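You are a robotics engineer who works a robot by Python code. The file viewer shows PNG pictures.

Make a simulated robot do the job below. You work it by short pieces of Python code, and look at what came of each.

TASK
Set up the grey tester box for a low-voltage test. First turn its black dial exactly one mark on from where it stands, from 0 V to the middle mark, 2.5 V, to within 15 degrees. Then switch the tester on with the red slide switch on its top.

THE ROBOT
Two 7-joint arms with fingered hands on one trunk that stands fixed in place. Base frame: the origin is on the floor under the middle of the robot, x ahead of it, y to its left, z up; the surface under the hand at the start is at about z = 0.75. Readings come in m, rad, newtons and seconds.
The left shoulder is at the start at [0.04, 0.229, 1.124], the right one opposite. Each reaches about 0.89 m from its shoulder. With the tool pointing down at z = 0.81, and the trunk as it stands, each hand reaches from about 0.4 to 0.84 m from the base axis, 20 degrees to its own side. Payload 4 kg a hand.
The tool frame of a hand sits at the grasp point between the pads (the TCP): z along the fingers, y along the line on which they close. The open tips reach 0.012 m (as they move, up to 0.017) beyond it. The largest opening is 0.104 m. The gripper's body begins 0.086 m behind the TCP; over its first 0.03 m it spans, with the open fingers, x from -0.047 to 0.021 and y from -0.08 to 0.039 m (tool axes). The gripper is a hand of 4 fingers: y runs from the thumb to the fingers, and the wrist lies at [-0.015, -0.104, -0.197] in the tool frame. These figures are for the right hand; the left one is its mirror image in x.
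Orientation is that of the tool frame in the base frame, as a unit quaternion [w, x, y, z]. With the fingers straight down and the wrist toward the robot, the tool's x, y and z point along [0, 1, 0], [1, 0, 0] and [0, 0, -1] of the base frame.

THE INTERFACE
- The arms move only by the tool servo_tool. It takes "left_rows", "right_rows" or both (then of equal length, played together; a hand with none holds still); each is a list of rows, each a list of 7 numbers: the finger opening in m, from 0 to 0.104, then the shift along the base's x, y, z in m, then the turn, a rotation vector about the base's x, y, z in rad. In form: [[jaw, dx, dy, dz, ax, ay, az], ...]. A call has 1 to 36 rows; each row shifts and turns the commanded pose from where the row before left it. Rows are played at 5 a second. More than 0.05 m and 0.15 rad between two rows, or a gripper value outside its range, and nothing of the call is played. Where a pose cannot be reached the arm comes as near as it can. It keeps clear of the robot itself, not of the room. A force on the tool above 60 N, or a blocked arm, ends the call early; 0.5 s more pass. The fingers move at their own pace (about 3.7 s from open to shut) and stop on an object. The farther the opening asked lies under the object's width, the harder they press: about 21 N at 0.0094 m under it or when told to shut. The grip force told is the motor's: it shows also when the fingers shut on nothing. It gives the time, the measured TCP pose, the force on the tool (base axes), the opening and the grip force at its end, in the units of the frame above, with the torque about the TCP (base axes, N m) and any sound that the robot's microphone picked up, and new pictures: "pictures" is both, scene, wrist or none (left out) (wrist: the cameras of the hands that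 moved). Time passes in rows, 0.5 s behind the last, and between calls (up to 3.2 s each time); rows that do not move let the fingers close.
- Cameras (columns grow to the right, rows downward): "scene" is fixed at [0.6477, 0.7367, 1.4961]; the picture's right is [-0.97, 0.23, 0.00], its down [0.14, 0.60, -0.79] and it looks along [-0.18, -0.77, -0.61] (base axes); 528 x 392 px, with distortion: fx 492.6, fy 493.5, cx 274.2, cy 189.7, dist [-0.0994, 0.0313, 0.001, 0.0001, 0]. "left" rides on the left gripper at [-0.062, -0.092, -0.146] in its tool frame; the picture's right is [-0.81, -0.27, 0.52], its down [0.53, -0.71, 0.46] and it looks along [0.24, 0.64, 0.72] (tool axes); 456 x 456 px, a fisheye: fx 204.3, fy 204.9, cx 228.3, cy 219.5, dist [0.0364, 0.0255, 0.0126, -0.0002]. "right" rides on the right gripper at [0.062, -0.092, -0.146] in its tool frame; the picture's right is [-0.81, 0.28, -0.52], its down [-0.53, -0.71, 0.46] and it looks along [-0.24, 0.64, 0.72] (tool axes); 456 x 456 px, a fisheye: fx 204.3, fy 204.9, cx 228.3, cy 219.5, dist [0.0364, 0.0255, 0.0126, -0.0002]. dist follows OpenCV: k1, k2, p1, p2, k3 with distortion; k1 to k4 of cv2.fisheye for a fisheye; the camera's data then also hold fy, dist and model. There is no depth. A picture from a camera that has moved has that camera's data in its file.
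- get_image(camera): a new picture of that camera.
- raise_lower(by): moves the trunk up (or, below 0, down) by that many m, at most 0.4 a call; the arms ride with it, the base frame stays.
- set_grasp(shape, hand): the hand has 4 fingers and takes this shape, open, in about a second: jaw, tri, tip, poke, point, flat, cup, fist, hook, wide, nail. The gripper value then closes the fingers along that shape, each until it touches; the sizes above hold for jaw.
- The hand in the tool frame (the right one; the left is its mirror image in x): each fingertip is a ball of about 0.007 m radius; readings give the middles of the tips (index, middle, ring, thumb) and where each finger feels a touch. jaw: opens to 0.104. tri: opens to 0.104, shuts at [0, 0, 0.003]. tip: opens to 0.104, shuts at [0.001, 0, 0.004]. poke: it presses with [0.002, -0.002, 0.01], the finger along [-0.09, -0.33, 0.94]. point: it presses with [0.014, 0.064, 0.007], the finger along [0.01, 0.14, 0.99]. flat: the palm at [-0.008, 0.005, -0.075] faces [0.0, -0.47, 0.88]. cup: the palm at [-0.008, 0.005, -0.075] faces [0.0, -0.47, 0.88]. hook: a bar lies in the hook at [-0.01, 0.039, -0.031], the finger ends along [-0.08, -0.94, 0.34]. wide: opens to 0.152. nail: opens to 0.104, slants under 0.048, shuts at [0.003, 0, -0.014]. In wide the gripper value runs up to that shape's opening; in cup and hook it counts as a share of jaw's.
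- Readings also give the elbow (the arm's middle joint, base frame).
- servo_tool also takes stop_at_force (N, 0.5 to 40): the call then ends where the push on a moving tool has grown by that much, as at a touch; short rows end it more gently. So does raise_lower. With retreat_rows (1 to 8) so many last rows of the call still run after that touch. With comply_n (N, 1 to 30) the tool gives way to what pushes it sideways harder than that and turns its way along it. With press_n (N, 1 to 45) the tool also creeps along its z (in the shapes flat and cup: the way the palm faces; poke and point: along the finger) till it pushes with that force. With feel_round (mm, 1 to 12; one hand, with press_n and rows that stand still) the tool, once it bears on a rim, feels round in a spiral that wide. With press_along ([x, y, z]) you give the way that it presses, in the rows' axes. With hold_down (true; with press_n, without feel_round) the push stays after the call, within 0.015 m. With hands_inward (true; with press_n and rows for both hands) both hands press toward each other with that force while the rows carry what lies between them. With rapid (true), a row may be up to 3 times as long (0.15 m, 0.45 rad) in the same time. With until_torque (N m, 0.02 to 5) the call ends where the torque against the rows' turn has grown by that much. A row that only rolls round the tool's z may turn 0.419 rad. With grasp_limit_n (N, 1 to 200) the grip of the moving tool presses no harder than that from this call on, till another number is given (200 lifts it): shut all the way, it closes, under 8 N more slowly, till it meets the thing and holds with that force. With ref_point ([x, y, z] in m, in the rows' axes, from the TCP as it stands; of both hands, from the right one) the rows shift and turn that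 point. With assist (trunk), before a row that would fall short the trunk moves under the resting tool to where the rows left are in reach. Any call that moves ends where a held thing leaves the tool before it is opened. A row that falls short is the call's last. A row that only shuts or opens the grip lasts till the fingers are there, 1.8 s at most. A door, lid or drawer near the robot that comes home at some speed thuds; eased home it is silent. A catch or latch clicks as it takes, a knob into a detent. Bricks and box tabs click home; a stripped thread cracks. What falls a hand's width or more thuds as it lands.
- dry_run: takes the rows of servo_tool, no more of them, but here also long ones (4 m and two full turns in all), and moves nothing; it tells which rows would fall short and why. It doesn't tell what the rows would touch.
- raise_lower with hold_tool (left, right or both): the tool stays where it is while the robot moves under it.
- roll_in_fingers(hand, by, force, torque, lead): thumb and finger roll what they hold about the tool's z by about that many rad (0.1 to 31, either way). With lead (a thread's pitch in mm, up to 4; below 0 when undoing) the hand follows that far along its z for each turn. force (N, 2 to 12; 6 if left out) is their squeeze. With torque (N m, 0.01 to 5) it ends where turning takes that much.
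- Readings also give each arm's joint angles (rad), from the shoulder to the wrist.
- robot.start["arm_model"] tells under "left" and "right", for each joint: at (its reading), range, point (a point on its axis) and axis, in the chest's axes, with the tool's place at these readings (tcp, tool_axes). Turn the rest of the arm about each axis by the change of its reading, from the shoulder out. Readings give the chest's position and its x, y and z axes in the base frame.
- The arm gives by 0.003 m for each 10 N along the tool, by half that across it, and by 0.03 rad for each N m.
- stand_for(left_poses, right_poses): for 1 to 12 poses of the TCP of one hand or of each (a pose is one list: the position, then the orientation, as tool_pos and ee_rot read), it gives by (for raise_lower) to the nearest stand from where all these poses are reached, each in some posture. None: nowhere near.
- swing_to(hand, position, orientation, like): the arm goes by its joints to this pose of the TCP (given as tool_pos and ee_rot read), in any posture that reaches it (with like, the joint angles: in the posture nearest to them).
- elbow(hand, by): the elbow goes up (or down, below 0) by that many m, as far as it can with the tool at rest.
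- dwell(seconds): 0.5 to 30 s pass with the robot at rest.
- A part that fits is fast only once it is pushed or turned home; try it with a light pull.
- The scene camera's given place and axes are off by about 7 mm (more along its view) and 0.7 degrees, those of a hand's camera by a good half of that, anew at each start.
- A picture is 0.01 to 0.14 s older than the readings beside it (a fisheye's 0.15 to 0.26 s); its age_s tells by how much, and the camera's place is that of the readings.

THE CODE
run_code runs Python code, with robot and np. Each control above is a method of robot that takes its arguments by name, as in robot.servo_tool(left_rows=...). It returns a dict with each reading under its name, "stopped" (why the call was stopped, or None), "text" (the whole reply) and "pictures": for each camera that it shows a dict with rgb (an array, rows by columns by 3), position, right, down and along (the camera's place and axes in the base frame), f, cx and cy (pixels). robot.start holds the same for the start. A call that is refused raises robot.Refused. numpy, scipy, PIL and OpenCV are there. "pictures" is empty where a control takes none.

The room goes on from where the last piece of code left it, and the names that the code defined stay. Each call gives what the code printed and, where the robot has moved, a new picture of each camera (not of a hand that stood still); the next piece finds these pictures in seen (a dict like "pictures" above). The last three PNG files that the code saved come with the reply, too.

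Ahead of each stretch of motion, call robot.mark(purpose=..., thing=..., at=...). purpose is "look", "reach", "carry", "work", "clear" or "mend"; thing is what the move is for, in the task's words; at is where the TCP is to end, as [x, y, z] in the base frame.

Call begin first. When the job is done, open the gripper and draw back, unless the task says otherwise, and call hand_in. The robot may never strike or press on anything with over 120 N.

Request:
begin()

```text
The code runs in /workdir/runs/start0.
t: 0.0
left_tool_pos: [0.4442, 0.4188, 1.1233]
left_ee_rot: [-0.003, 0.707, 0.707, -0.001]
left_contact_force: [-0.1, 0.7, 0.0]
left_wrist_torque: [0.01, -0.02, 0.02]
left_finger_gap: 0.1035
left_grasp_force: 0.1
left_shape: jaw
left_fingertips: [[-0.0058, 0.0587, 0.0027], [0.0107, 0.0596, 0.0039], [0.0276, 0.0603, -0.0007], [0.0004, -0.059, 0.0017]]
left_joint angles: [1.033, 1.299, -0.241, 2.025, 1.401, -1.813, 0.515]
left_elbow: [0.1386, 0.5547, 1.1004]
right_tool_pos: [0.5623, 0.0083, 1.1824]
right_ee_rot: [0.002, 0.708, 0.706, -0.001]
right_contact_force: [0.5, 0.7, -0.1]
right_wrist_torque: [0.0, -0.02, 0.0]
right_finger_gap: 0.1037
right_grasp_force: 0.1
right_shape: jaw
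right_fingertips: [[0.006, 0.0576, 0.0033], [-0.0117, 0.0593, 0.004], [-0.0271, 0.0586, 0.0005], [-0.0004, -0.0586, 0.0025]]
right_joint angles: [1.998, 0.255, -1.361, 1.491, -1.808, 1.7, -1.944]
right_elbow: [0.3476, -0.2863, 1.2743]
trunk travel left (down, up): [-0.33, 0.177]
chest position: [0.0148, 0.0007, 1.1231]
chest axes: [[0.9999, 0.0, -0.0135], [0.0, 1.0, 0.0], [0.0135, 0.0, 0.9999]]
at 0 s; pictures: scene, right, left
```

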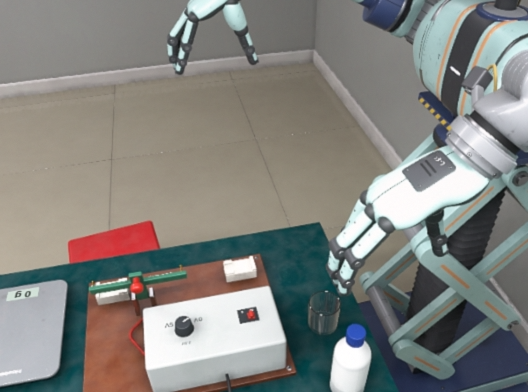

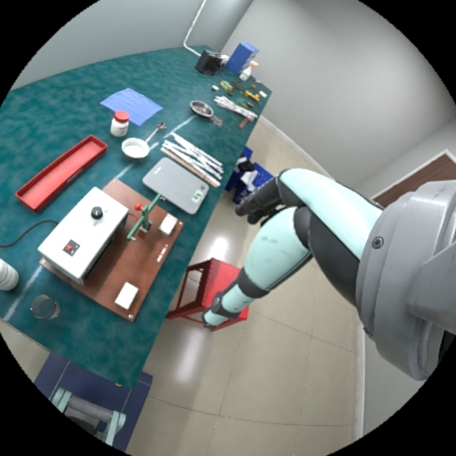

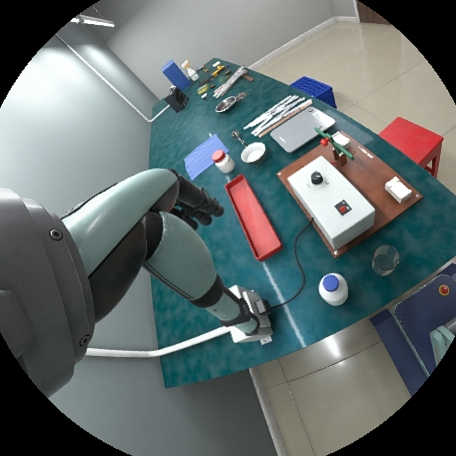

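```python
import cv2
from PIL import Image
print(robot.start.keys())
P=robot.start['pictures']
for k,v in P.items():
    print(k,{a:b for a,b in v.items() if a!='rgb'})
def crop(pic,x0,y0,x1,y1,s,name):
    im=pic['rgb'] if isinstance(pic,dict) else pic
    c=cv2.resize(np.ascontiguousarray(im[y0:y1,x0:x1]),None,fx=s,fy=s,interpolation=cv2.INTER_CUBIC)
    Image.fromarray(np.clip(c,0,255).astype(np.uint8)).save(name)
crop(P['scene'],130,270,310,392,6,'s.png')
crop(P['left'],280,140,400,260,8,'l.png')
crop(P['right'],30,175,150,295,8,'r.png')
print(robot.start['arm_model'])
```

```text
dict_keys(['stopped', 'text', 't', 'left_tool_pos', 'left_ee_rot', 'left_contact_force', 'left_wrist_torque', 'left_finger_gap', 'left_grasp_force', 'left_shape', 'left_fingertips', 'left_joint angles', 'left_elbow', 'right_tool_pos', 'right_ee_rot', 'right_contact_force', 'right_wrist_torque', 'right_finger_gap', 'right_grasp_force', 'right_shape', 'right_fingertips', 'right_joint angles', 'right_elbow', 'trunk travel left (down, up)', 'chest position', 'chest axes', 'pictures', 'arm_model'])
scene {'position': array([0.6477, 0.7367, 1.4961]), 'right': array([-0.9739,  0.2268,  0.    ]), 'down': array([ 0.1392,  0.5976, -0.7896]), 'along': array([-0.1791, -0.769 , -0.6136]), 'f': 492.6, 'cx': 274.2, 'cy': 189.7, 'fy': 493.5, 'dist': array([-0.0994,  0.0313,  0.001 ,  0.0001,  0.    ]), 'model': 'radial', 'age_s': 0.059}
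right {'position': array([0.4714, 0.0711, 1.329 ]), 'right': array([ 0.2728, -0.811 ,  0.5176]), 'down': array([-0.7139, -0.5313, -0.4562]), 'along': array([ 0.6449, -0.245 , -0.7239]), 'f': 204.3, 'cx': 228.3, 'cy': 219.5, 'fy': 204.9, 'dist': array([ 0.0364,  0.0255,  0.0126, -0.0002]), 'model': 'fisheye', 'age_s': 0.203}
left {'position': array([0.351 , 0.356 , 1.2702]), 'right': array([-0.2777, -0.8087, -0.5186]), 'down': array([-0.714 ,  0.5349, -0.4518]), 'along': array([ 0.6428,  0.2448, -0.7259]), 'f': 204.3, 'cx': 228.3, 'cy': 219.5, 'fy': 204.9, 'dist': array([ 0.0364,  0.0255,  0.0126, -0.0002]), 'model': 'fisheye', 'age_s': 0.188}
{'left': {'at': [1.03358, 1.298, -0.24103, 2.02545, 1.40115, -1.81392, 0.514], 'range': [[-1.15192, 2.96706], [-0.40143, 2.56563], [-2.56563, 2.56563], [0.03491, 2.51327], [-2.86234, 2.86234], [-2.00713, 2.00713], [-3.00197, 3.00197]], 'point': [[0.0248, 0.1579, 0.0007], [0.0248, 0.2289, 0.0007], [0.0489, 0.3284, -0.0132], [0.126, 0.5587, -0.0236], [0.1933, 0.5356, 0.0542], [0.3033, 0.4325, 0.2068], [0.3374, 0.4326, 0.1637]], 'axis': [[0.0, -1.0, 0.0], [0.5001, 0.0, 0.8659], [-0.2333, -0.963, 0.1347], [0.6904, -0.2617, -0.6744], [-0.5127, 0.4807, -0.7114], [-0.3865, -0.8691, -0.3087], [-0.6206, -0.0025, 0.7841]], 'slides': [False, False, False, False, False, False, False], 'tcp': [0.4124, 0.4182, 0.012], 'tool_axes': [[0.0011, 1.0, 0.0041], [0.9997, -0.0012, 0.0238], [0.0238, 0.0041, -0.9997]]}, 'right': {'at': [1.99858, 0.25517, -1.36205, 1.49086, -1.80851, 1.69943, -1.9443], 'range': [[-1.15192, 2.96706], [-0.40143, 2.56563], [-2.56563, 2.56563], [0.03491, 2.51327], [-2.86234, 2.86234], [-2.00713, 2.00713], [-3.00197, 3.00197]], 'point': [[0.0248, -0.158, 0.0007], [0.0248, -0.2289, 0.0007], [0.1152, -0.255, 0.0434], [0.3303, -0.2871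, 0.152], [0.3771, -0.2038, 0.1966], [0.4209, -0.0057, 0.2663], [0.4552, -0.0058, 0.2233]], 'axis': [[0.0, -1.0, 0.0], [0.4271, 0.0, -0.9042], [0.8749, -0.2524, 0.4133], [-0.4652, -0.2006, 0.8622], [0.2042, 0.9234, 0.325], [-0.7276, 0.3652, -0.5807], [0.6233, -0.0015, -0.782]], 'slides': [False, False, False, False, False, False, False], 'tcp': [0.5307, 0.0089, 0.072], 'tool_axes': [[0.0012, 1.0, -0.0009], [0.9996, -0.0012, 0.0272], [0.0272, -0.001, -0.9996]]}}
at 0 s; pictures: s.png, l.png, r.png
```

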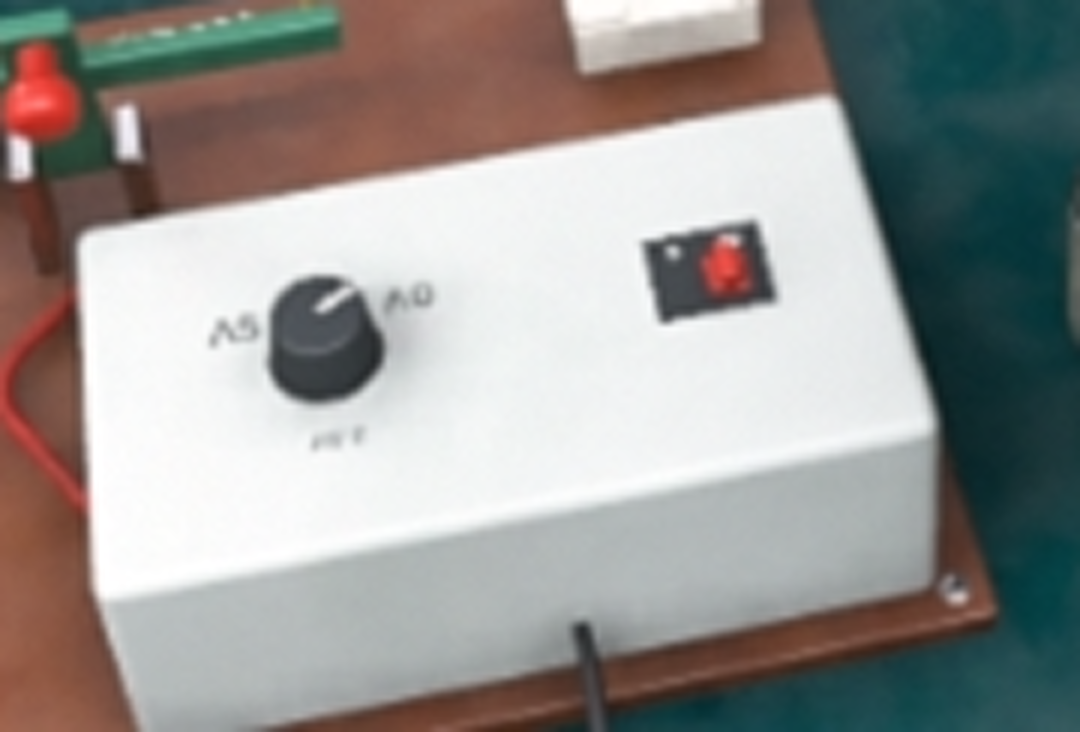

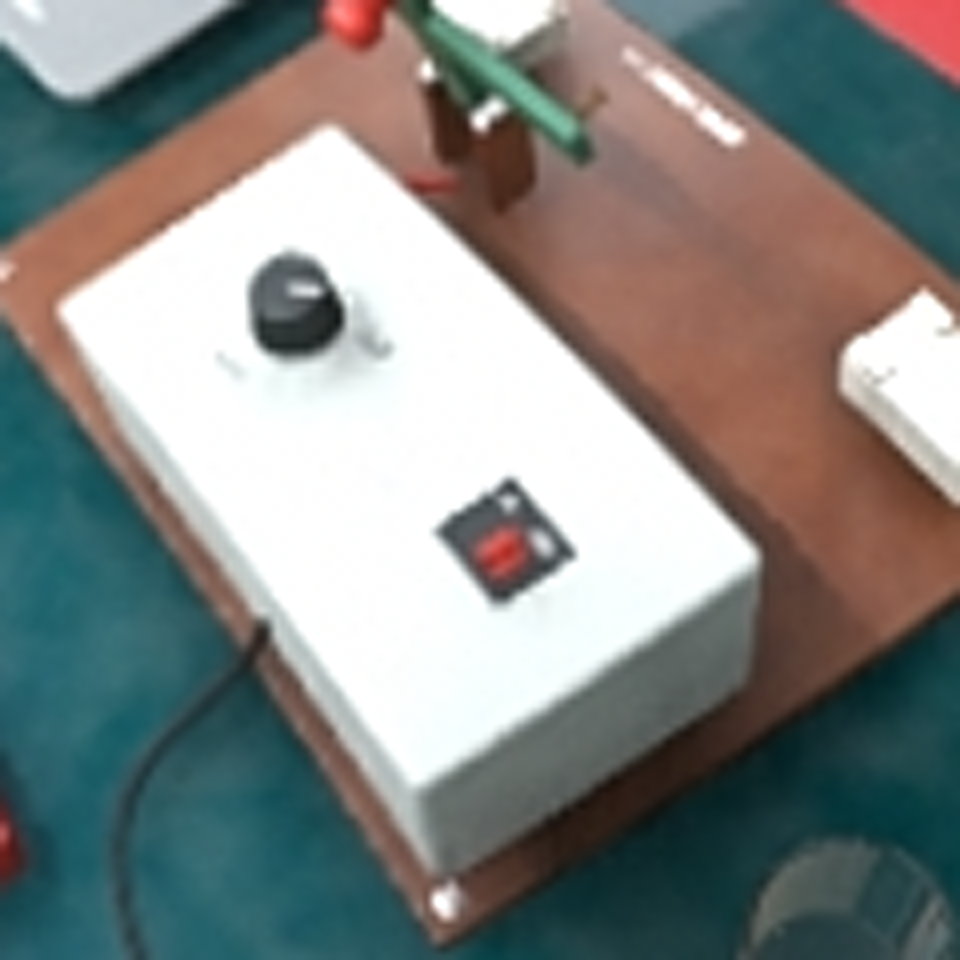

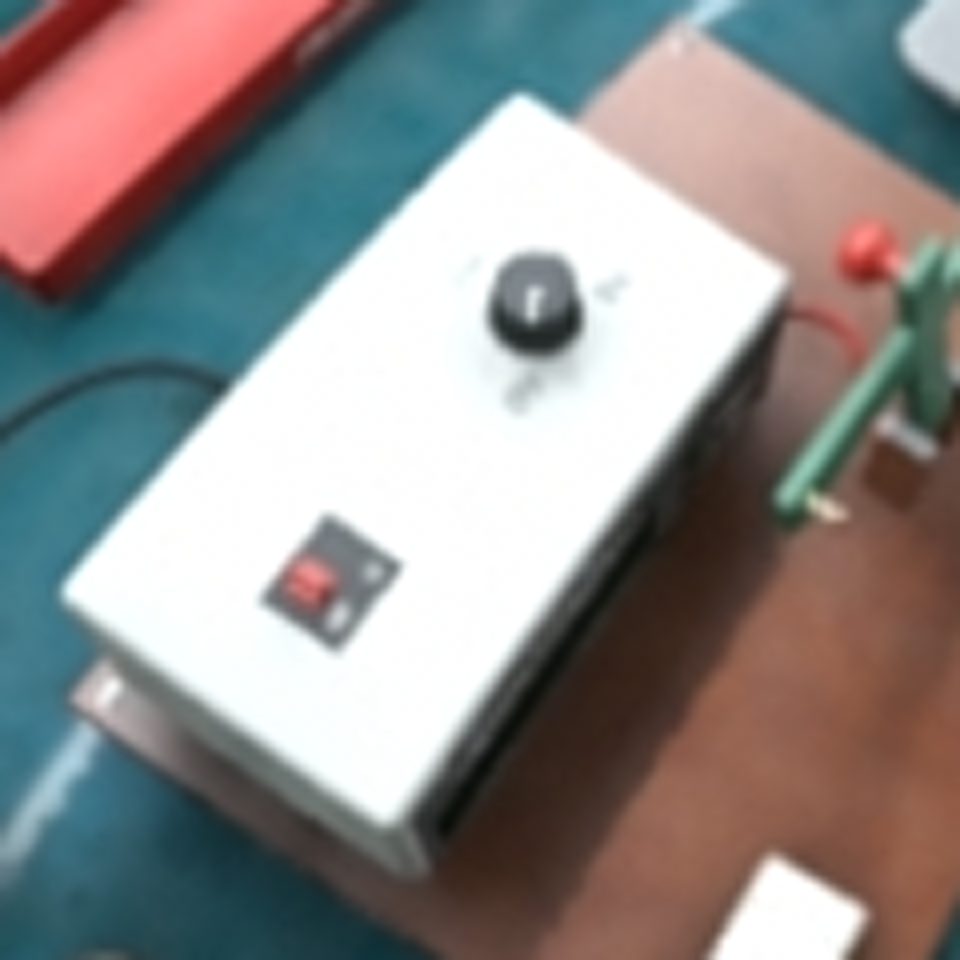

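```python
from scipy.spatial.transform import Rotation as R
from scipy.optimize import least_squares
def K(p): return np.array([[p['f'],0,p['cx']],[0,p['fy'],p['cy']],[0,0,1.]])
def Rm(p): return np.array([p['right'],p['down'],p['along']]).T
def ray(p,uv):
    pt=np.array([[uv]],float)
    if p['model']=='fisheye': n=cv2.fisheye.undistortPoints(pt,K(p),np.array(p['dist'],float))[0,0]
    else: n=cv2.undistortPoints(pt,K(p),np.array(p['dist'],float))[0,0]
    d=Rm(p)@np.array([n[0],n[1],1]); return np.array(p['position']),d/np.linalg.norm(d)
def proj(p,X):
    X=np.atleast_2d(X); c=(X-np.array(p['position']))@Rm(p)
    if p['model']=='fisheye':
        r=np.hypot(c[:,0],c[:,1]); th=np.arctan2(r,c[:,2]); k=p['dist']
        td=th*(1+k[0]*th**2+k[1]*th**4+k[2]*th**6+k[3]*th**8); s=td/np.maximum(r,1e-12)
        return np.c_[p['f']*c[:,0]*s+p['cx'],p['fy']*c[:,1]*s+p['cy']]
    x=c[:,0]/c[:,2];y=c[:,1]/c[:,2];k1,k2,p1,p2,k3=p['dist'];r2=x*x+y*y
    q=1+k1*r2+k2*r2**2+k3*r2**3
    return np.c_[p['f']*(x*q+2*p1*x*y+p2*(r2+2*x*x))+p['cx'],p['fy']*(y*q+p1*(r2+2*y*y)+2*p2*x*y)+p['cy']]
def tri(obs):
    A=np.zeros((3,3));b=np.zeros(3);rs=[ray(p,uv) for p,uv in obs]
    for o,d in rs:
        M=np.eye(3)-np.outer(d,d);A+=M;b+=M@o
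    X=np.linalg.solve(A,b)
    return X,[round(float(np.linalg.norm(np.cross(X-o,d))*1000),1) for o,d in rs]
def onz(p,uv,z):
    o,d=ray(p,uv);return o+d*(z-o[2])/d[2]
def un(x0,y0,s): return lambda u,v:(x0+(u+.5)/s-.5,y0+(v+.5)/s-.5)
S=un(130,270,6);L=un(280,140,8);Rr=un(30,175,8)
pts={
'c_nr':dict(scene=S(836,95),left=L(762,553),right=Rr(392,828)),
'c_nl':dict(scene=S(938,415),left=L(418,795),right=Rr(60,593)),
'c_fl':dict(scene=S(98,603),left=L(55,308),right=Rr(520,90)),
'c_fr':dict(scene=S(77,234),left=L(330,122),right=Rr(790,272)),
'dial_top':dict(scene=S(319,314),left=L(289,287),right=Rr(537,286)),
'p_nr':dict(scene=S(757,220),left=L(577,552),right=Rr(338,653)),
'p_nl':dict(scene=S(777,300),left=L(500,606),right=Rr(260,598)),
'p_fl':dict(scene=S(662,323),left=L(435,530),right=Rr(328,513)),
'p_fr':dict(scene=S(642,242),left=L(511,477),right=Rr(402,567)),
'sw':dict(scene=S(726,264),left=L(500,551),right=Rr(308,581)),
'ball':dict(scene=S(42,103),left=L(353,12),right=Rr(868,252)),
'screw':dict(scene=S(953,588),left=L(445,902),right=Rr(110,690)),
}
np.set_printoptions(precision=4,suppress=True)
X0={}
for k,o in pts.items():
    X0[k],e=tri([(P[c],uv) for c,uv in o.items()]);print(k,X0[k],e)
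def ortho(p,c,half,z,res=0.0002,img=None):
    # top view: right=+x, up=+y
    n=int(2*half/res);g=(np.arange(n)-n/2)*res
    xx,yy=np.meshgrid(c[0]+g,c[1]-g)
    uv=proj(p,np.c_[xx.ravel(),yy.ravel(),np.full(xx.size,z)]).reshape(n,n,2).astype(np.float32)
    return cv2.remap(p['rgb'] if img is None else img,uv[...,0],uv[...,1],cv2.INTER_CUBIC)
def avg(cam,n=6):
    ps=[robot.get_image(camera=cam)['pictures'][cam] for _ in range(n)]
    p=dict(ps[0]);p['rgb']=np.mean([q['rgb'].astype(np.float32) for q in ps],0);return p
sc0=avg('scene',6)
crop(sc0,155,300,215,355,16,'s.png')
crop(sc0,228,298,268,332,24,'s2.png')
```

```text
c_nr [0.526  0.1769 0.8389] [1.2, 2.6, 2.0]
c_nl [0.5249 0.2941 0.8408] [3.1, 5.2, 3.6]
c_fl [0.7447 0.2958 0.8364] [1.6, 1.5, 2.2]
c_fr [0.7444 0.1779 0.8387] [0.2, 1.1, 1.0]
dial_top [0.6799 0.2353 0.857 ] [0.7, 1.7, 1.8]
p_nr [0.5579 0.218  0.8402] [1.5, 2.8, 2.1]
p_nl [0.5579 0.2459 0.8401] [1.5, 3.1, 2.4]
p_fl [0.5898 0.2461 0.8395] [1.5, 2.9, 2.1]
p_fr [0.5899 0.2181 0.8397] [1.7, 2.6, 1.4]
sw [0.5693 0.2361 0.8457] [2.3, 3.3, 1.6]
ball [0.7487 0.1555 0.8712] [1.5, 1.4, 0.1]
screw [0.5197 0.296  0.7619] [2.3, 4.1, 2.7]
at 0 s; pictures: s.png, s2.png
```

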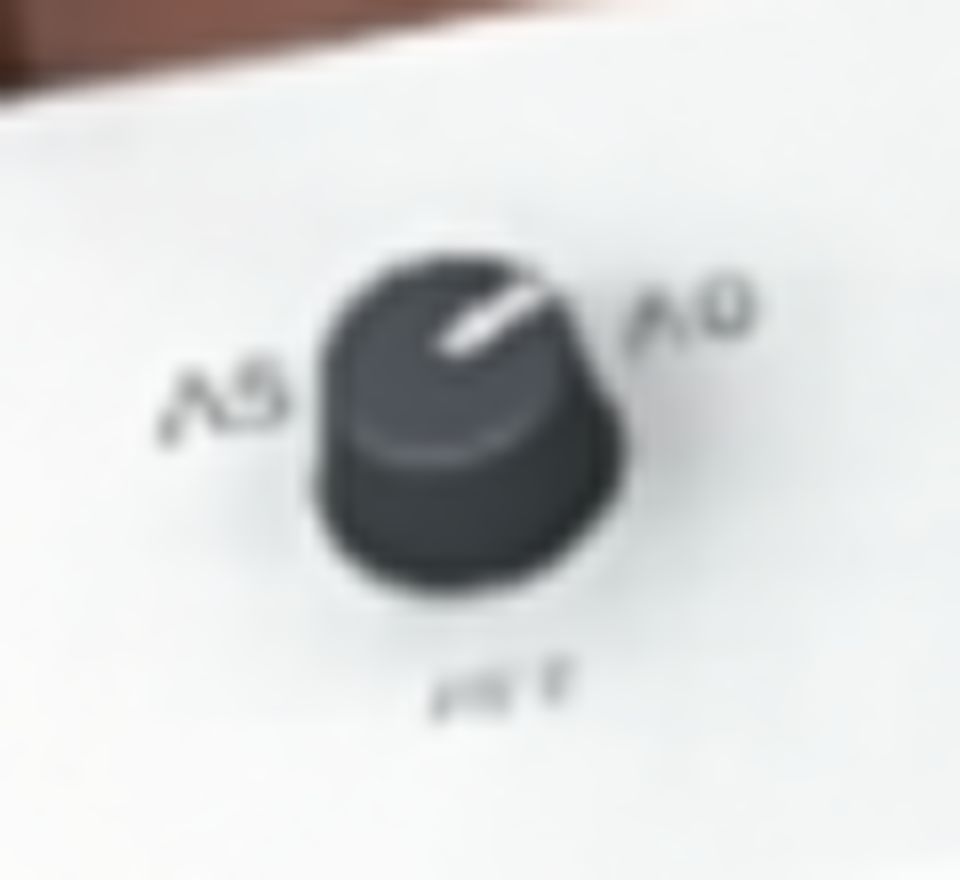

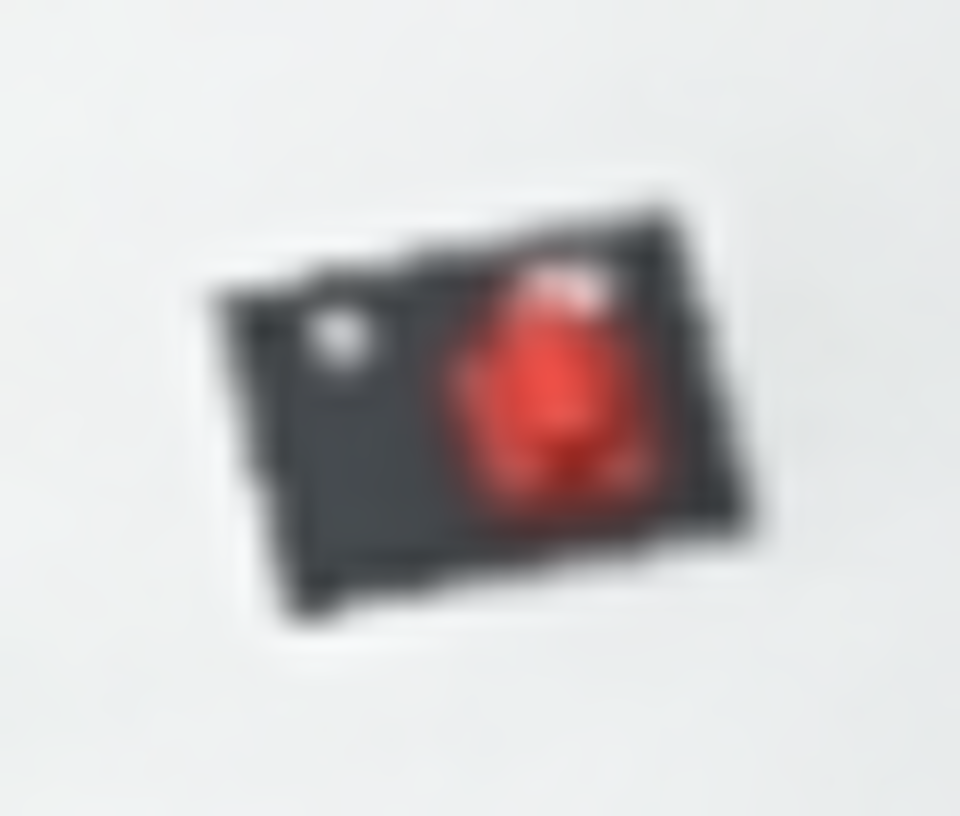

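```python
S2=un(155,300,16)
zt=0.839;zd=0.857
c=onz(sc0,S2(447,358),zd);print(c)
for n,uv in dict(p0=(445,350),p1=(545,288),l=(325,375),r=(570,350)).items(): print(n,onz(sc0,S2(*uv),zd))
a=onz(sc0,S2(545,288),zd)-onz(sc0,S2(445,350),zd);print(np.degrees(np.arctan2(a[1],a[0])))
for n,uv in dict(v0=(690,315),v25=(505,692),v5=(225,402),bl=(312,480),br=(627,440),bb=(475,598)).items():
    q=onz(sc0,S2(*uv),zt);a=q-c;print(n,q,np.degrees(np.arctan2(a[1],a[0])),np.hypot(*a[:2]))
for k in pts: print(k,onz(sc0,pts[k]['scene'],X0[k][2]))
im=np.hstack([ortho(sc0,c,0.045,zt),ortho(sc0,c,0.045,zd)])
Image.fromarray(np.clip(im,0,255).astype(np.uint8)).save('o.png')
crop(P['scene'],0,0,528,392,2.5,'s.png')
crop(P['left'],0,0,456,456,2.5,'l.png')
```

```text
[0.6799 0.2345 0.857 ]
p0 [0.6801 0.2334 0.857 ]
p1 [0.6696 0.228  0.857 ]
l [0.692  0.2339 0.857 ]
r [0.6679 0.2361 0.857 ]
-152.52239143780508
v0 [0.656  0.2203 0.839 ] -149.4330589137008 0.027805717075900235
v25 [0.6789 0.2618 0.839 ] 92.21142419018682 0.027364795859223218
v5 [0.7034 0.2209 0.839 ] -29.931021229807964 0.027111219805288904
bl [0.6955 0.2324 0.839 ] -7.378093148580566 0.015693181438057664
br [0.664  0.2344 0.839 ] -179.8624919444958 0.015979657405494598
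bb [0.6808 0.2501 0.839 ] 87.0630501306831 0.01570791667918253
c_nr [0.5265 0.1755 0.8389]
c_nl [0.5249 0.2904 0.8408]
c_fl [0.7431 0.2957 0.8364]
c_fr [0.7444 0.1783 0.8387]
dial_top [0.6795 0.2346 0.857 ]
p_nr [0.5581 0.2161 0.8402]
p_nl [0.5583 0.2441 0.8401]
p_fl [0.59   0.2442 0.8395]
p_fr [0.5906 0.2161 0.8397]
sw [0.5701 0.2334 0.8457]
ball [0.748  0.1574 0.8712]
screw [0.52   0.2934 0.7619]
at 0 s; pictures: o.png, s.png, l.png
```

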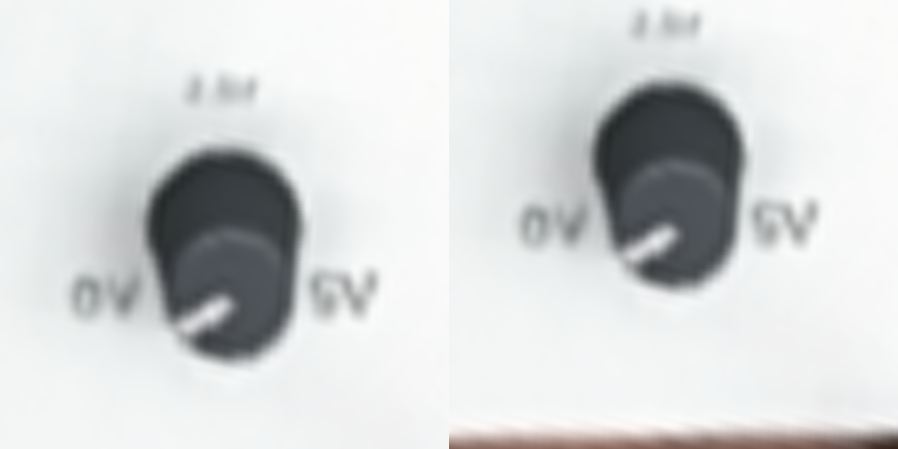

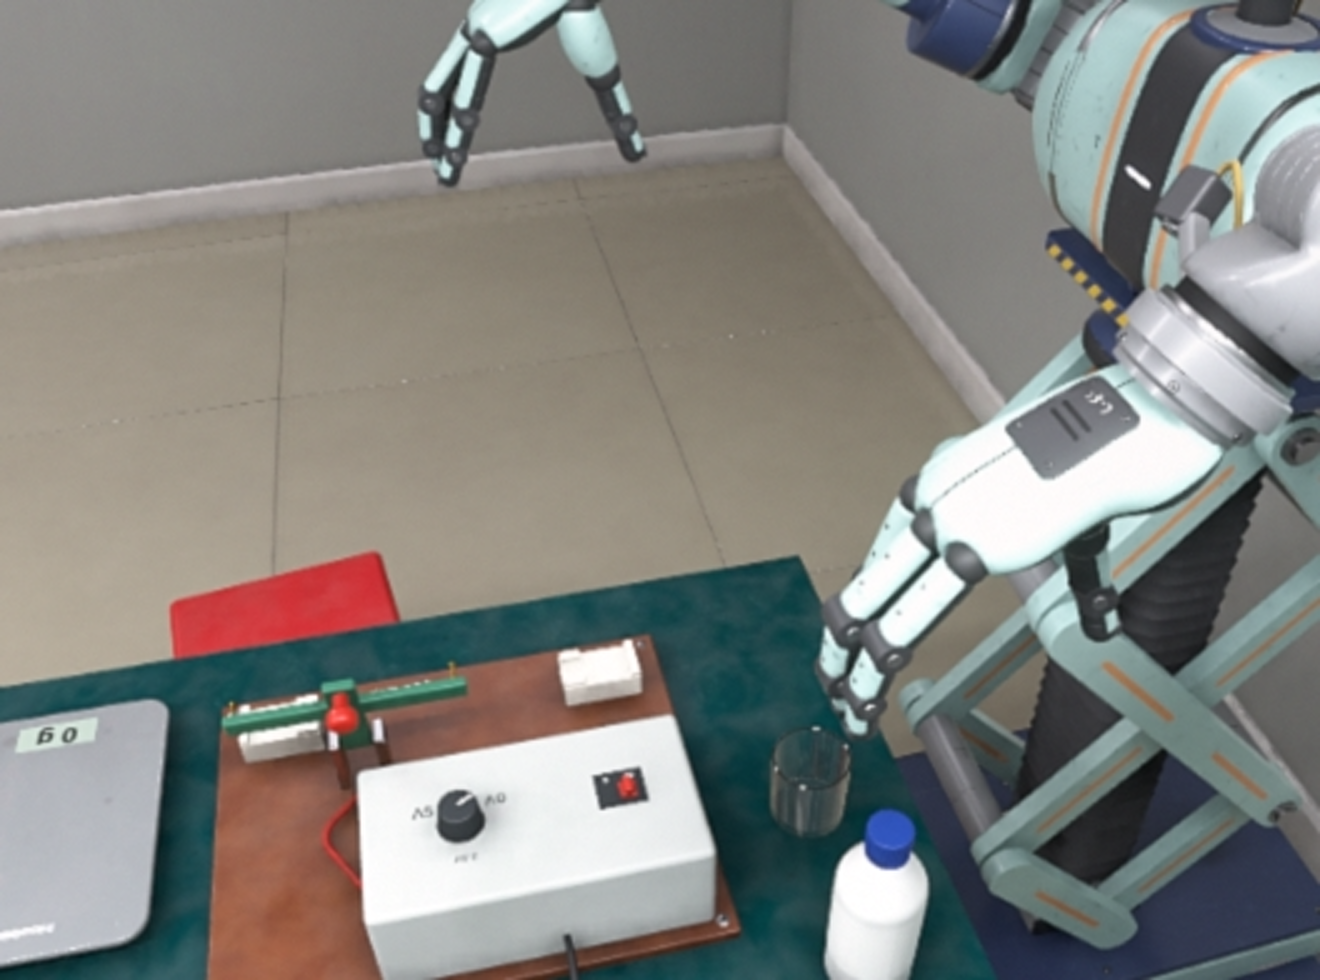

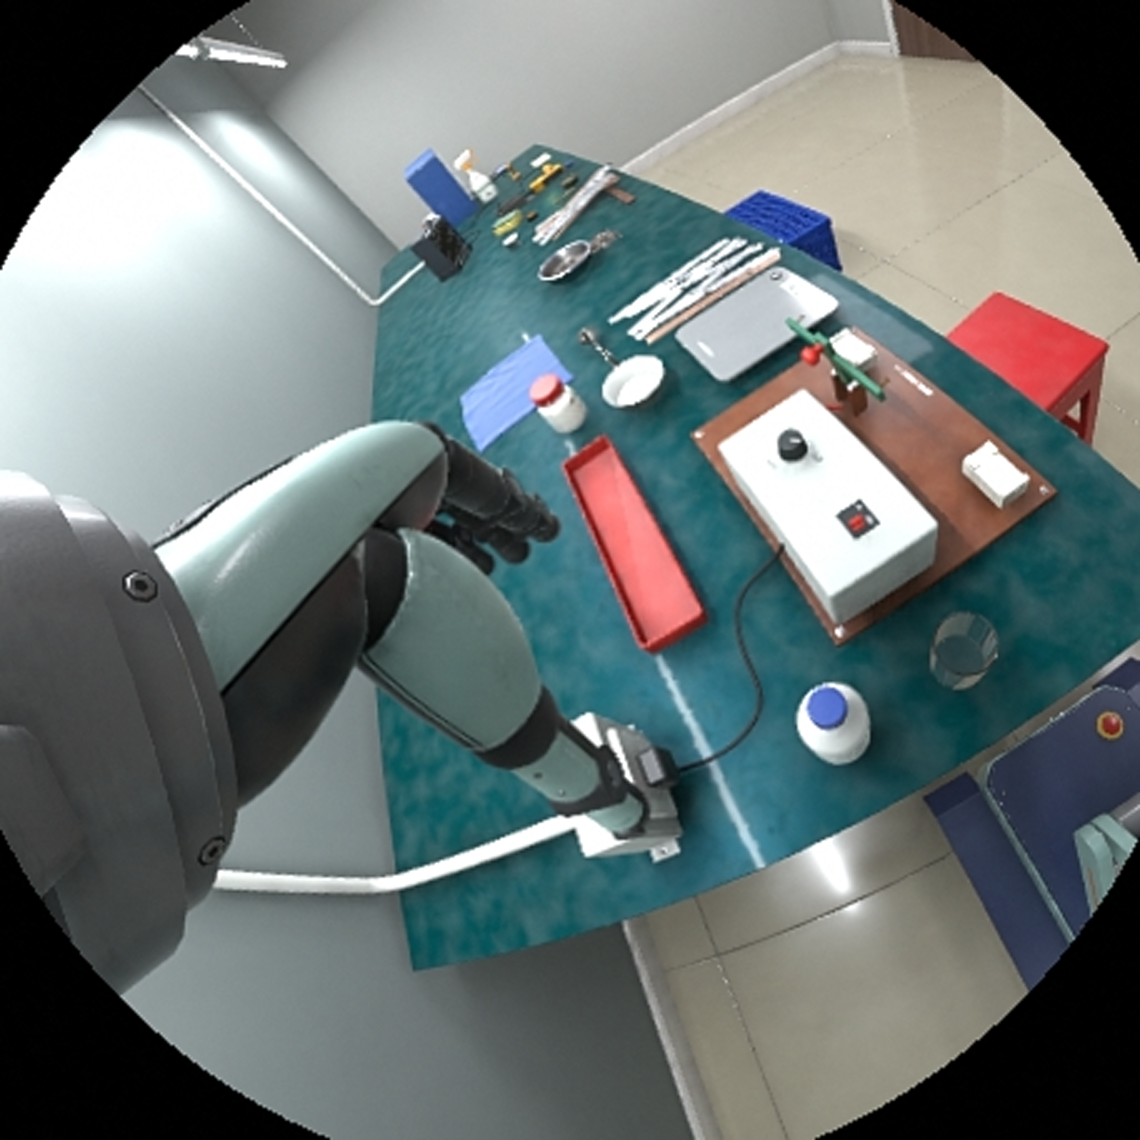

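```python
R0=R.from_matrix(np.array([[0,1,0],[1,0,0],[0,0,-1.]]).T)
def yawR(d): return R.from_rotvec([0,0,np.radians(d)])*R0
def q2R(q): return R.from_quat([q[1],q[2],q[3],q[0]])
def R2q(r): q=r.as_quat();return [q[3],q[0],q[1],q[2]]
st=robot.start
p0=np.array(st['left_tool_pos']);r0=q2R(st['left_ee_rot'])
D=np.array([0.680,0.2355,0.857])
for y0 in (60,45,30,15):
    rows=[[0.05,*(D+[0,0,0.06]-p0),*(yawR(y0)*r0.inv()).as_rotvec()],[0.05,0,0,-0.065,0,0,0]]+[[0.05,0,0,0,0,0,-np.radians(45)]]*3
    try:
        r=robot.dry_run(left_rows=[list(map(float,x)) for x in rows]);print(y0,r['text'])
    except robot.Refused as e: print(y0,e)
Ls=un(0,0,2.5)
print('cap',tri([(P['scene'],Ls(890,830)),(P['left'],Ls(827,705))]))
print('bar near',tri([(P['scene'],S(338,20)),(P['left'],L(583,140)),(P['right'],Rr(785,505))]))
print('bar far',tri([(P['scene'],Ls(224,720)),(P['left'],Ls(789,321))]))
```

```text
60 every row is in reach
left fingertips at the last pose, as now bent (base frame): [[0.686, 0.177, 0.85], [0.702, 0.181, 0.849], [0.719, 0.184, 0.853], [0.661, 0.292, 0.851]]
45 every row is in reach
left fingertips at the last pose, as now bent (base frame): [[0.671, 0.177, 0.85], [0.688, 0.176, 0.849], [0.705, 0.175, 0.853], [0.677, 0.294, 0.851]]
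30 left hand would fall short: row 5 (row 5: the arm is stretched; short by 0.002 m and 0.262 rad; no clear posture reaches the last pose from here; it does with the tool turned by [0.262, -0.454, 0.0] rad about the base axes; with assist the robot looks for a place from which the rows are in reach)
left fingertips at the last pose, as now bent (base frame): [[0.656, 0.18, 0.85], [0.672, 0.175, 0.849], [0.688, 0.17, 0.853], [0.692, 0.292, 0.851]]
15 left hand would fall short: row 5 (row 5: the arm is stretched; short by 0.002 m and 0.506 rad; no clear posture reaches the last pose from here; it does with the tool turned by [0.14, -0.506, 0.0] rad about the base axes; with assist the robot looks for a place from which the rows are in reach)
left fingertips at the last pose, as now bent (base frame): [[0.642, 0.188, 0.85], [0.657, 0.178, 0.849], [0.671, 0.169, 0.853], [0.706, 0.286, 0.851]]
cap (array([0.4323, 0.3459, 0.9008]), [3.7, 3.7])
bar near (array([0.6644, 0.1306, 0.857 ]), [0.5, 3.0, 2.6])
bar far (array([0.8303, 0.1293, 0.8573]), [0.0, 0.0])
at 0 s; pictures: scene
```

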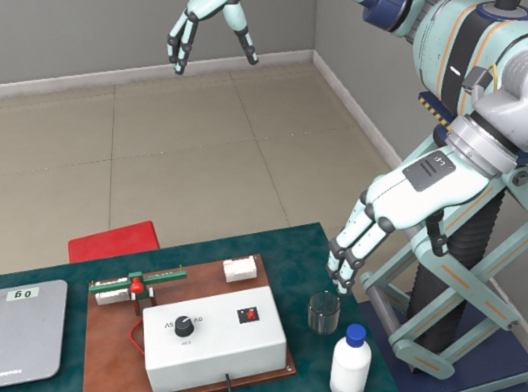

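```python
def show(r):
    print(r['text'])
def path_rows(pts,rot,j0,j1):
    # pts: (n+1,3) positions, rot: total rotvec
    n=len(pts)-1;t=np.linspace(0,1,n+1);s=t*t*(3-2*t)
    return [[float(j1)]+list(map(float,pts[i+1]-pts[i]))+list(map(float,np.array(rot)*(s[i+1]-s[i]))) for i in range(n)]
def bez(a,b,c,n):
    t=np.linspace(0,1,n+1);s=(t*t*(3-2*t))[:,None]
    return (1-s)**2*a+2*s*(1-s)*b+s**2*c
H=np.array([0.680,0.2355,0.900])
robot.mark(purpose='reach',thing='black dial',at=[0.680,0.2355,0.853])
r=robot.set_grasp(shape='tri',hand='left');print(r['left_fingertips'])
p0=np.array(r['left_tool_pos']);r0=q2R(r['left_ee_rot'])
rows=path_rows(bez(p0,np.array([0.66,0.26,1.02]),H,16),(yawR(60)*r0.inv()).as_rotvec(),0.104,0.052)
d=robot.dry_run(left_rows=rows);print(d['text'])
if 'every row' in d['text']:
    r=robot.servo_tool(left_rows=rows);show(r)
```

```text
[[-0.0083, 0.0578, 0.0032], [0.0089, 0.0594, 0.0052], [0.0249, -0.0068, -0.0516], [0.0004, -0.059, 0.0017]]
every row is in reach
left fingertips at the last pose, as now bent (base frame): [[0.714, 0.282, 0.898], [0.7, 0.291, 0.897], [0.652, 0.242, 0.953], [0.648, 0.185, 0.898]]
t: 5.2
left_tool_pos: [0.6778, 0.2367, 0.9007]
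left_ee_rot: [0.001, 0.261, 0.965, 0.001]
left_contact_force: [-0.1, 0.4, 0.6]
left_wrist_torque: [-0.01, -0.03, -0.02]
left_finger_gap: 0.052
left_grasp_force: 0.0
left_shape: tri
left_fingertips: [[-0.009, 0.0331, 0.0039], [0.0088, 0.0332, 0.0037], [0.0249, -0.0065, -0.0553], [-0.0001, -0.0339, 0.0039]]
left_joint angles: [1.229, 0.405, -1.026, 1.302, 0.456, -1.92, 1.574]
left_elbow: [0.3538, 0.3404, 1.0273]
right_tool_pos: [0.5636, 0.0092, 1.1817]
right_ee_rot: [0.002, 0.708, 0.706, -0.001]
right_contact_force: [-0.6, 0.3, -1.0]
right_wrist_torque: [0.01, 0.0, -0.02]
right_finger_gap: 0.1037
right_grasp_force: 0.0
right_shape: jaw
right_fingertips: [[0.006, 0.0576, 0.0033], [-0.0117, 0.0593, 0.004], [-0.0271, 0.0586, 0.0005], [-0.0004, -0.0586, 0.0025]]
right_joint angles: [1.998, 0.257, -1.363, 1.494, -1.808, 1.7, -1.943]
right_elbow: [0.3461, -0.2881, 1.2699]
left joints allow a turn about the tool's z of: [2.618, -0.698]
trunk travel left (down, up): [-0.33, 0.177]
chest position: [0.0151, 0.0007, 1.1233]
chest axes: [[0.9999, 0.0, -0.0138], [0.0, 1.0, 0.0], [0.0138, 0.0, 0.9999]]
at 5 s; pictures: scene, left
```

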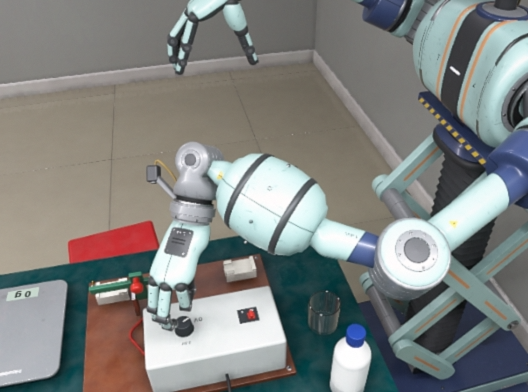

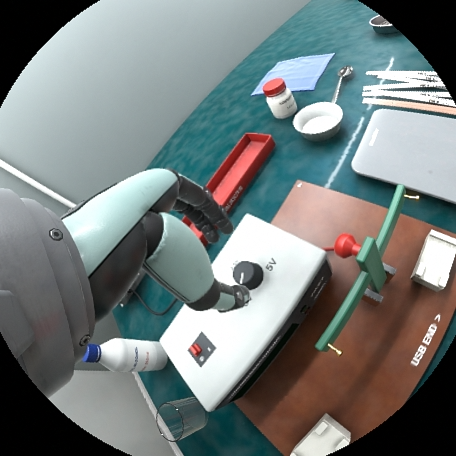

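```python
g=robot.get_image(camera='left');print(g['text'][:600])
l1=avg('left',4);print({a:b for a,b in l1.items() if a!='rgb'})
print({a:b for a,b in seen['left'].items() if a!='rgb'})
crop(l1,150,205,370,425,5,'a.png')
crop(l1,220,245,290,315,14,'b.png')
crop(l1,178,325,228,375,20,'c.png')
for k in X0: print(k,proj(l1,X0[k]))
```

```text
taken
{'position': array([0.6846, 0.1252, 1.0464]), 'right': array([ 0.5632, -0.6435, -0.5185]), 'down': array([-0.8181, -0.3457, -0.4596]), 'along': array([ 0.1166,  0.6829, -0.7211]), 'f': 204.3, 'cx': 228.3, 'cy': 219.5, 'fy': 204.9, 'dist': array([ 0.0364,  0.0255,  0.0126, -0.0002]), 'model': 'fisheye', 'age_s': 0.178}
{'position': array([0.6846, 0.1252, 1.0464]), 'right': array([ 0.5632, -0.6435, -0.5185]), 'down': array([-0.8181, -0.3457, -0.4596]), 'along': array([ 0.1166,  0.6829, -0.7211]), 'f': 204.3, 'cx': 228.3, 'cy': 219.5, 'fy': 204.9, 'dist': array([ 0.0364,  0.0255,  0.0126, -0.0002]), 'model': 'fisheye', 'age_s': 0.178}
c_nr [[214.4116 411.9447]]
c_nl [[161.6488 340.6158]]
c_fl [[252.6627 210.8864]]
c_fr [[332.838  247.1092]]
dial_top [[251.6946 269.6121]]
p_nr [[207.0527 366.3146]]
p_nl [[193.5652 349.4657]]
p_fl [[208.0757 330.2967]]
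p_fr [[222.9385 346.4095]]
sw [[200.3104 348.5525]]
ball [[354.241 240.168]]
screw [[195.2111 343.4726]]
at 5 s; pictures: a.png, b.png, c.png
```

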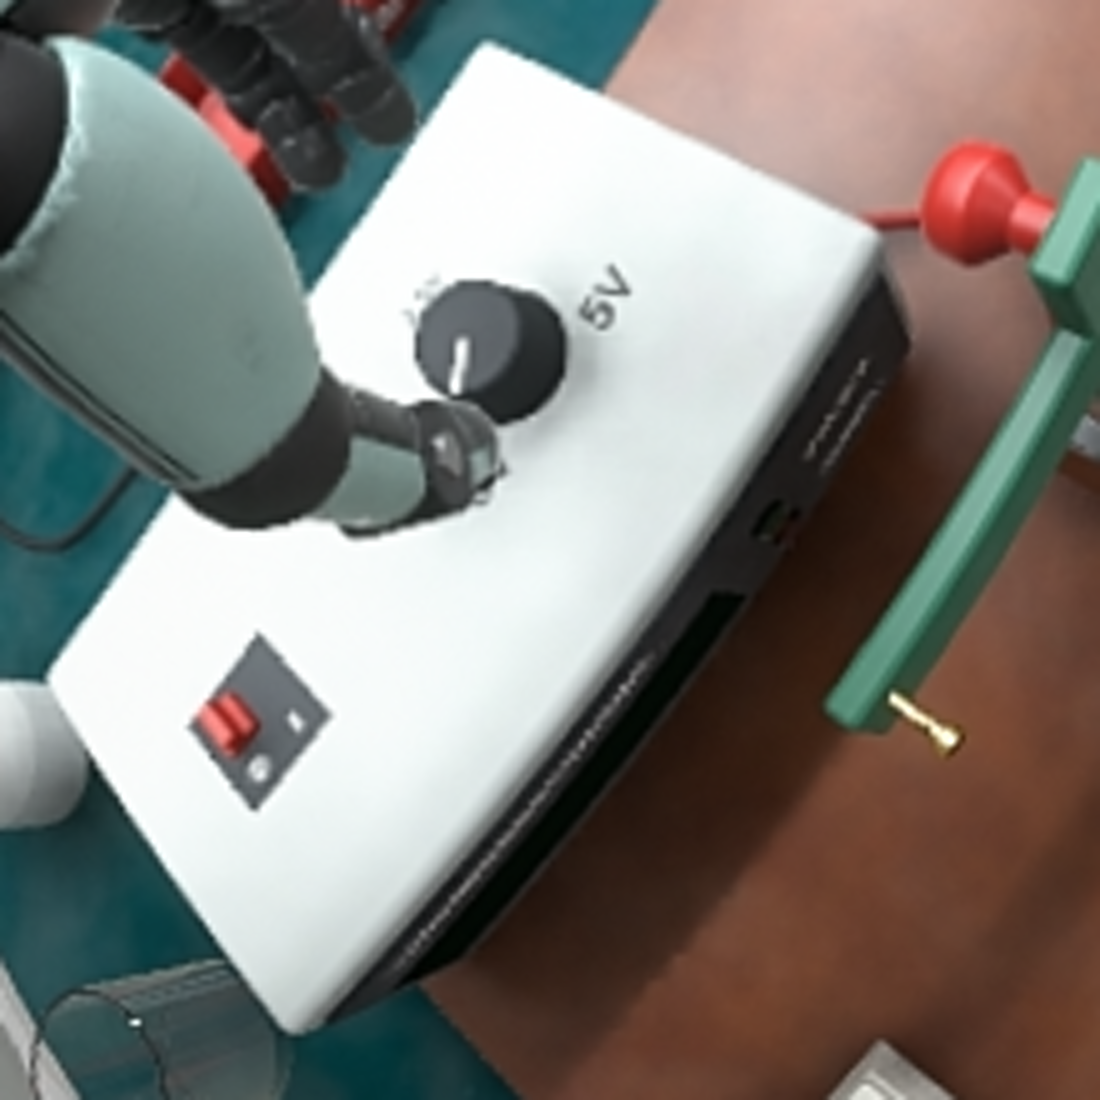

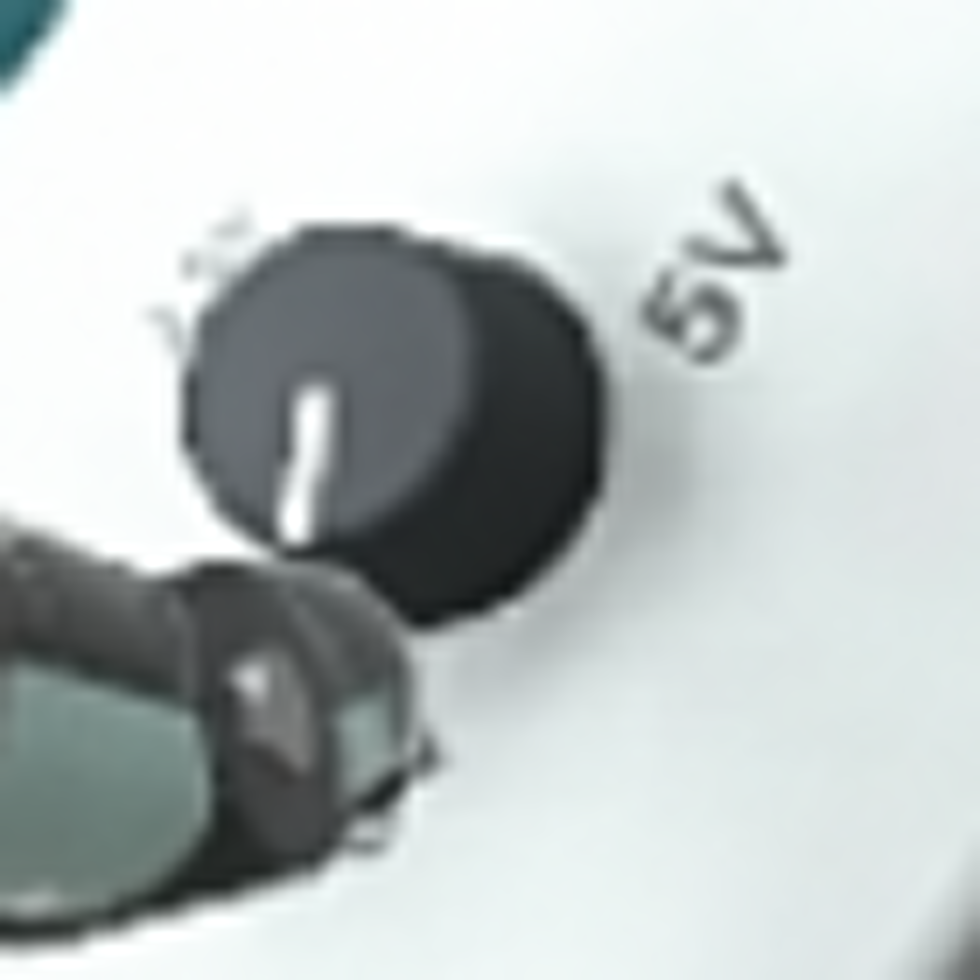

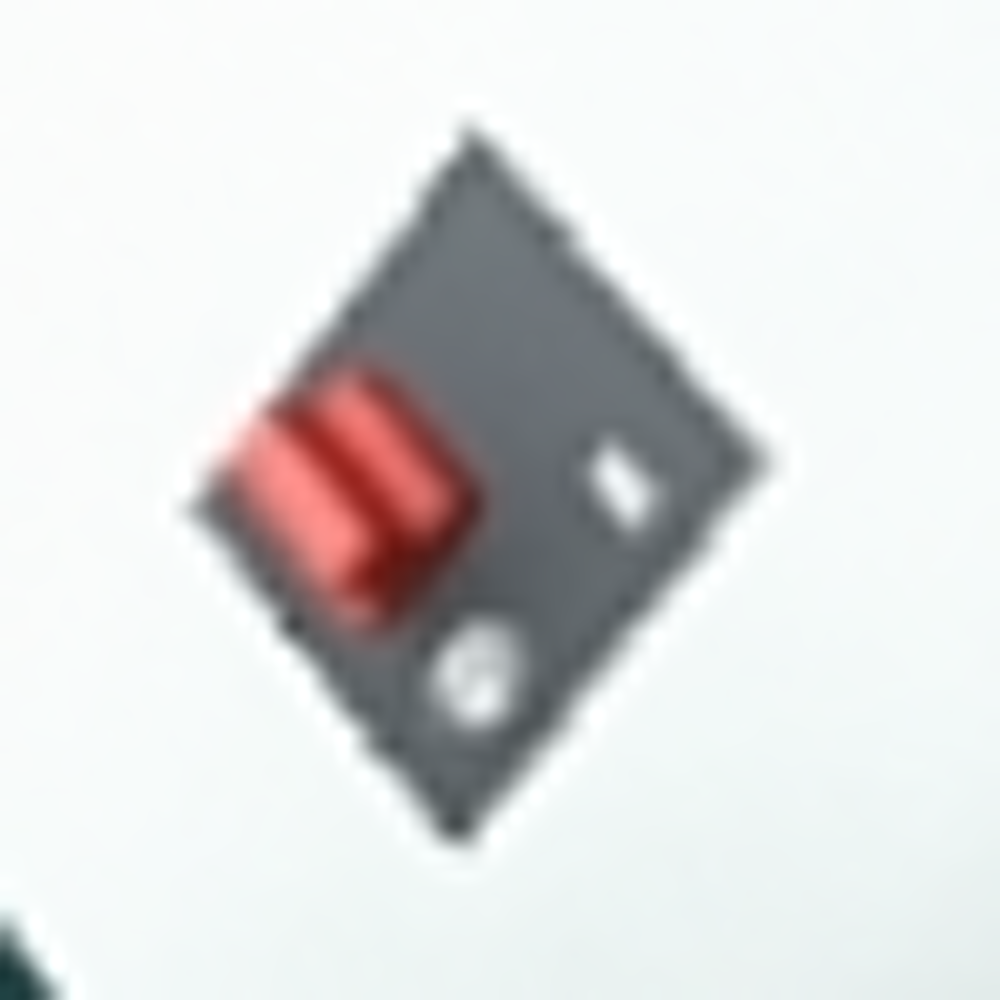

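```python
r1=r;s1=avg('scene',4)
def tipsW(r,h): return np.array(r[h+'_tool_pos'])+q2R(r[h+'_ee_rot']).apply(np.array(r[h+'_fingertips']))
def over(pic,Xs,x0,y0,x1,y1,s,name,rad=0.007,gam=1.0):
    im=255*(np.clip(pic['rgb'][y0:y1,x0:x1],0,255)/255.)**gam
    c=np.clip(cv2.resize(im.astype(np.float32),None,fx=s,fy=s,interpolation=cv2.INTER_CUBIC),0,255).astype(np.uint8)
    for X in Xs:
        u,v=proj(pic,X)[0];rr=rad/np.linalg.norm(X-pic['position'])*pic['f']*s
        q=(int((u-x0+.5)*s),int((v-y0+.5)*s))
        cv2.circle(c,q,int(rr),(255,255,0),1);cv2.circle(c,q,2,(255,255,0),-1)
    if name: Image.fromarray(c).save(name)
    return c
over(l1,tipsW(r1,'left'),185,195,305,315,8,'a.png',gam=0.7)
over(s1,tipsW(r1,'left'),135,275,205,345,14,'b.png',gam=0.7)
a=over(sc0,tipsW(st,'left'),315,210,465,310,7,None,gam=0.7)
b=over(sc0,tipsW(st,'right'),140,20,290,90,7,None,gam=0.7)
Image.fromarray(np.vstack([a,b])).save('c.png')
```

```text
at 5 s; pictures: a.png, b.png, c.png
```

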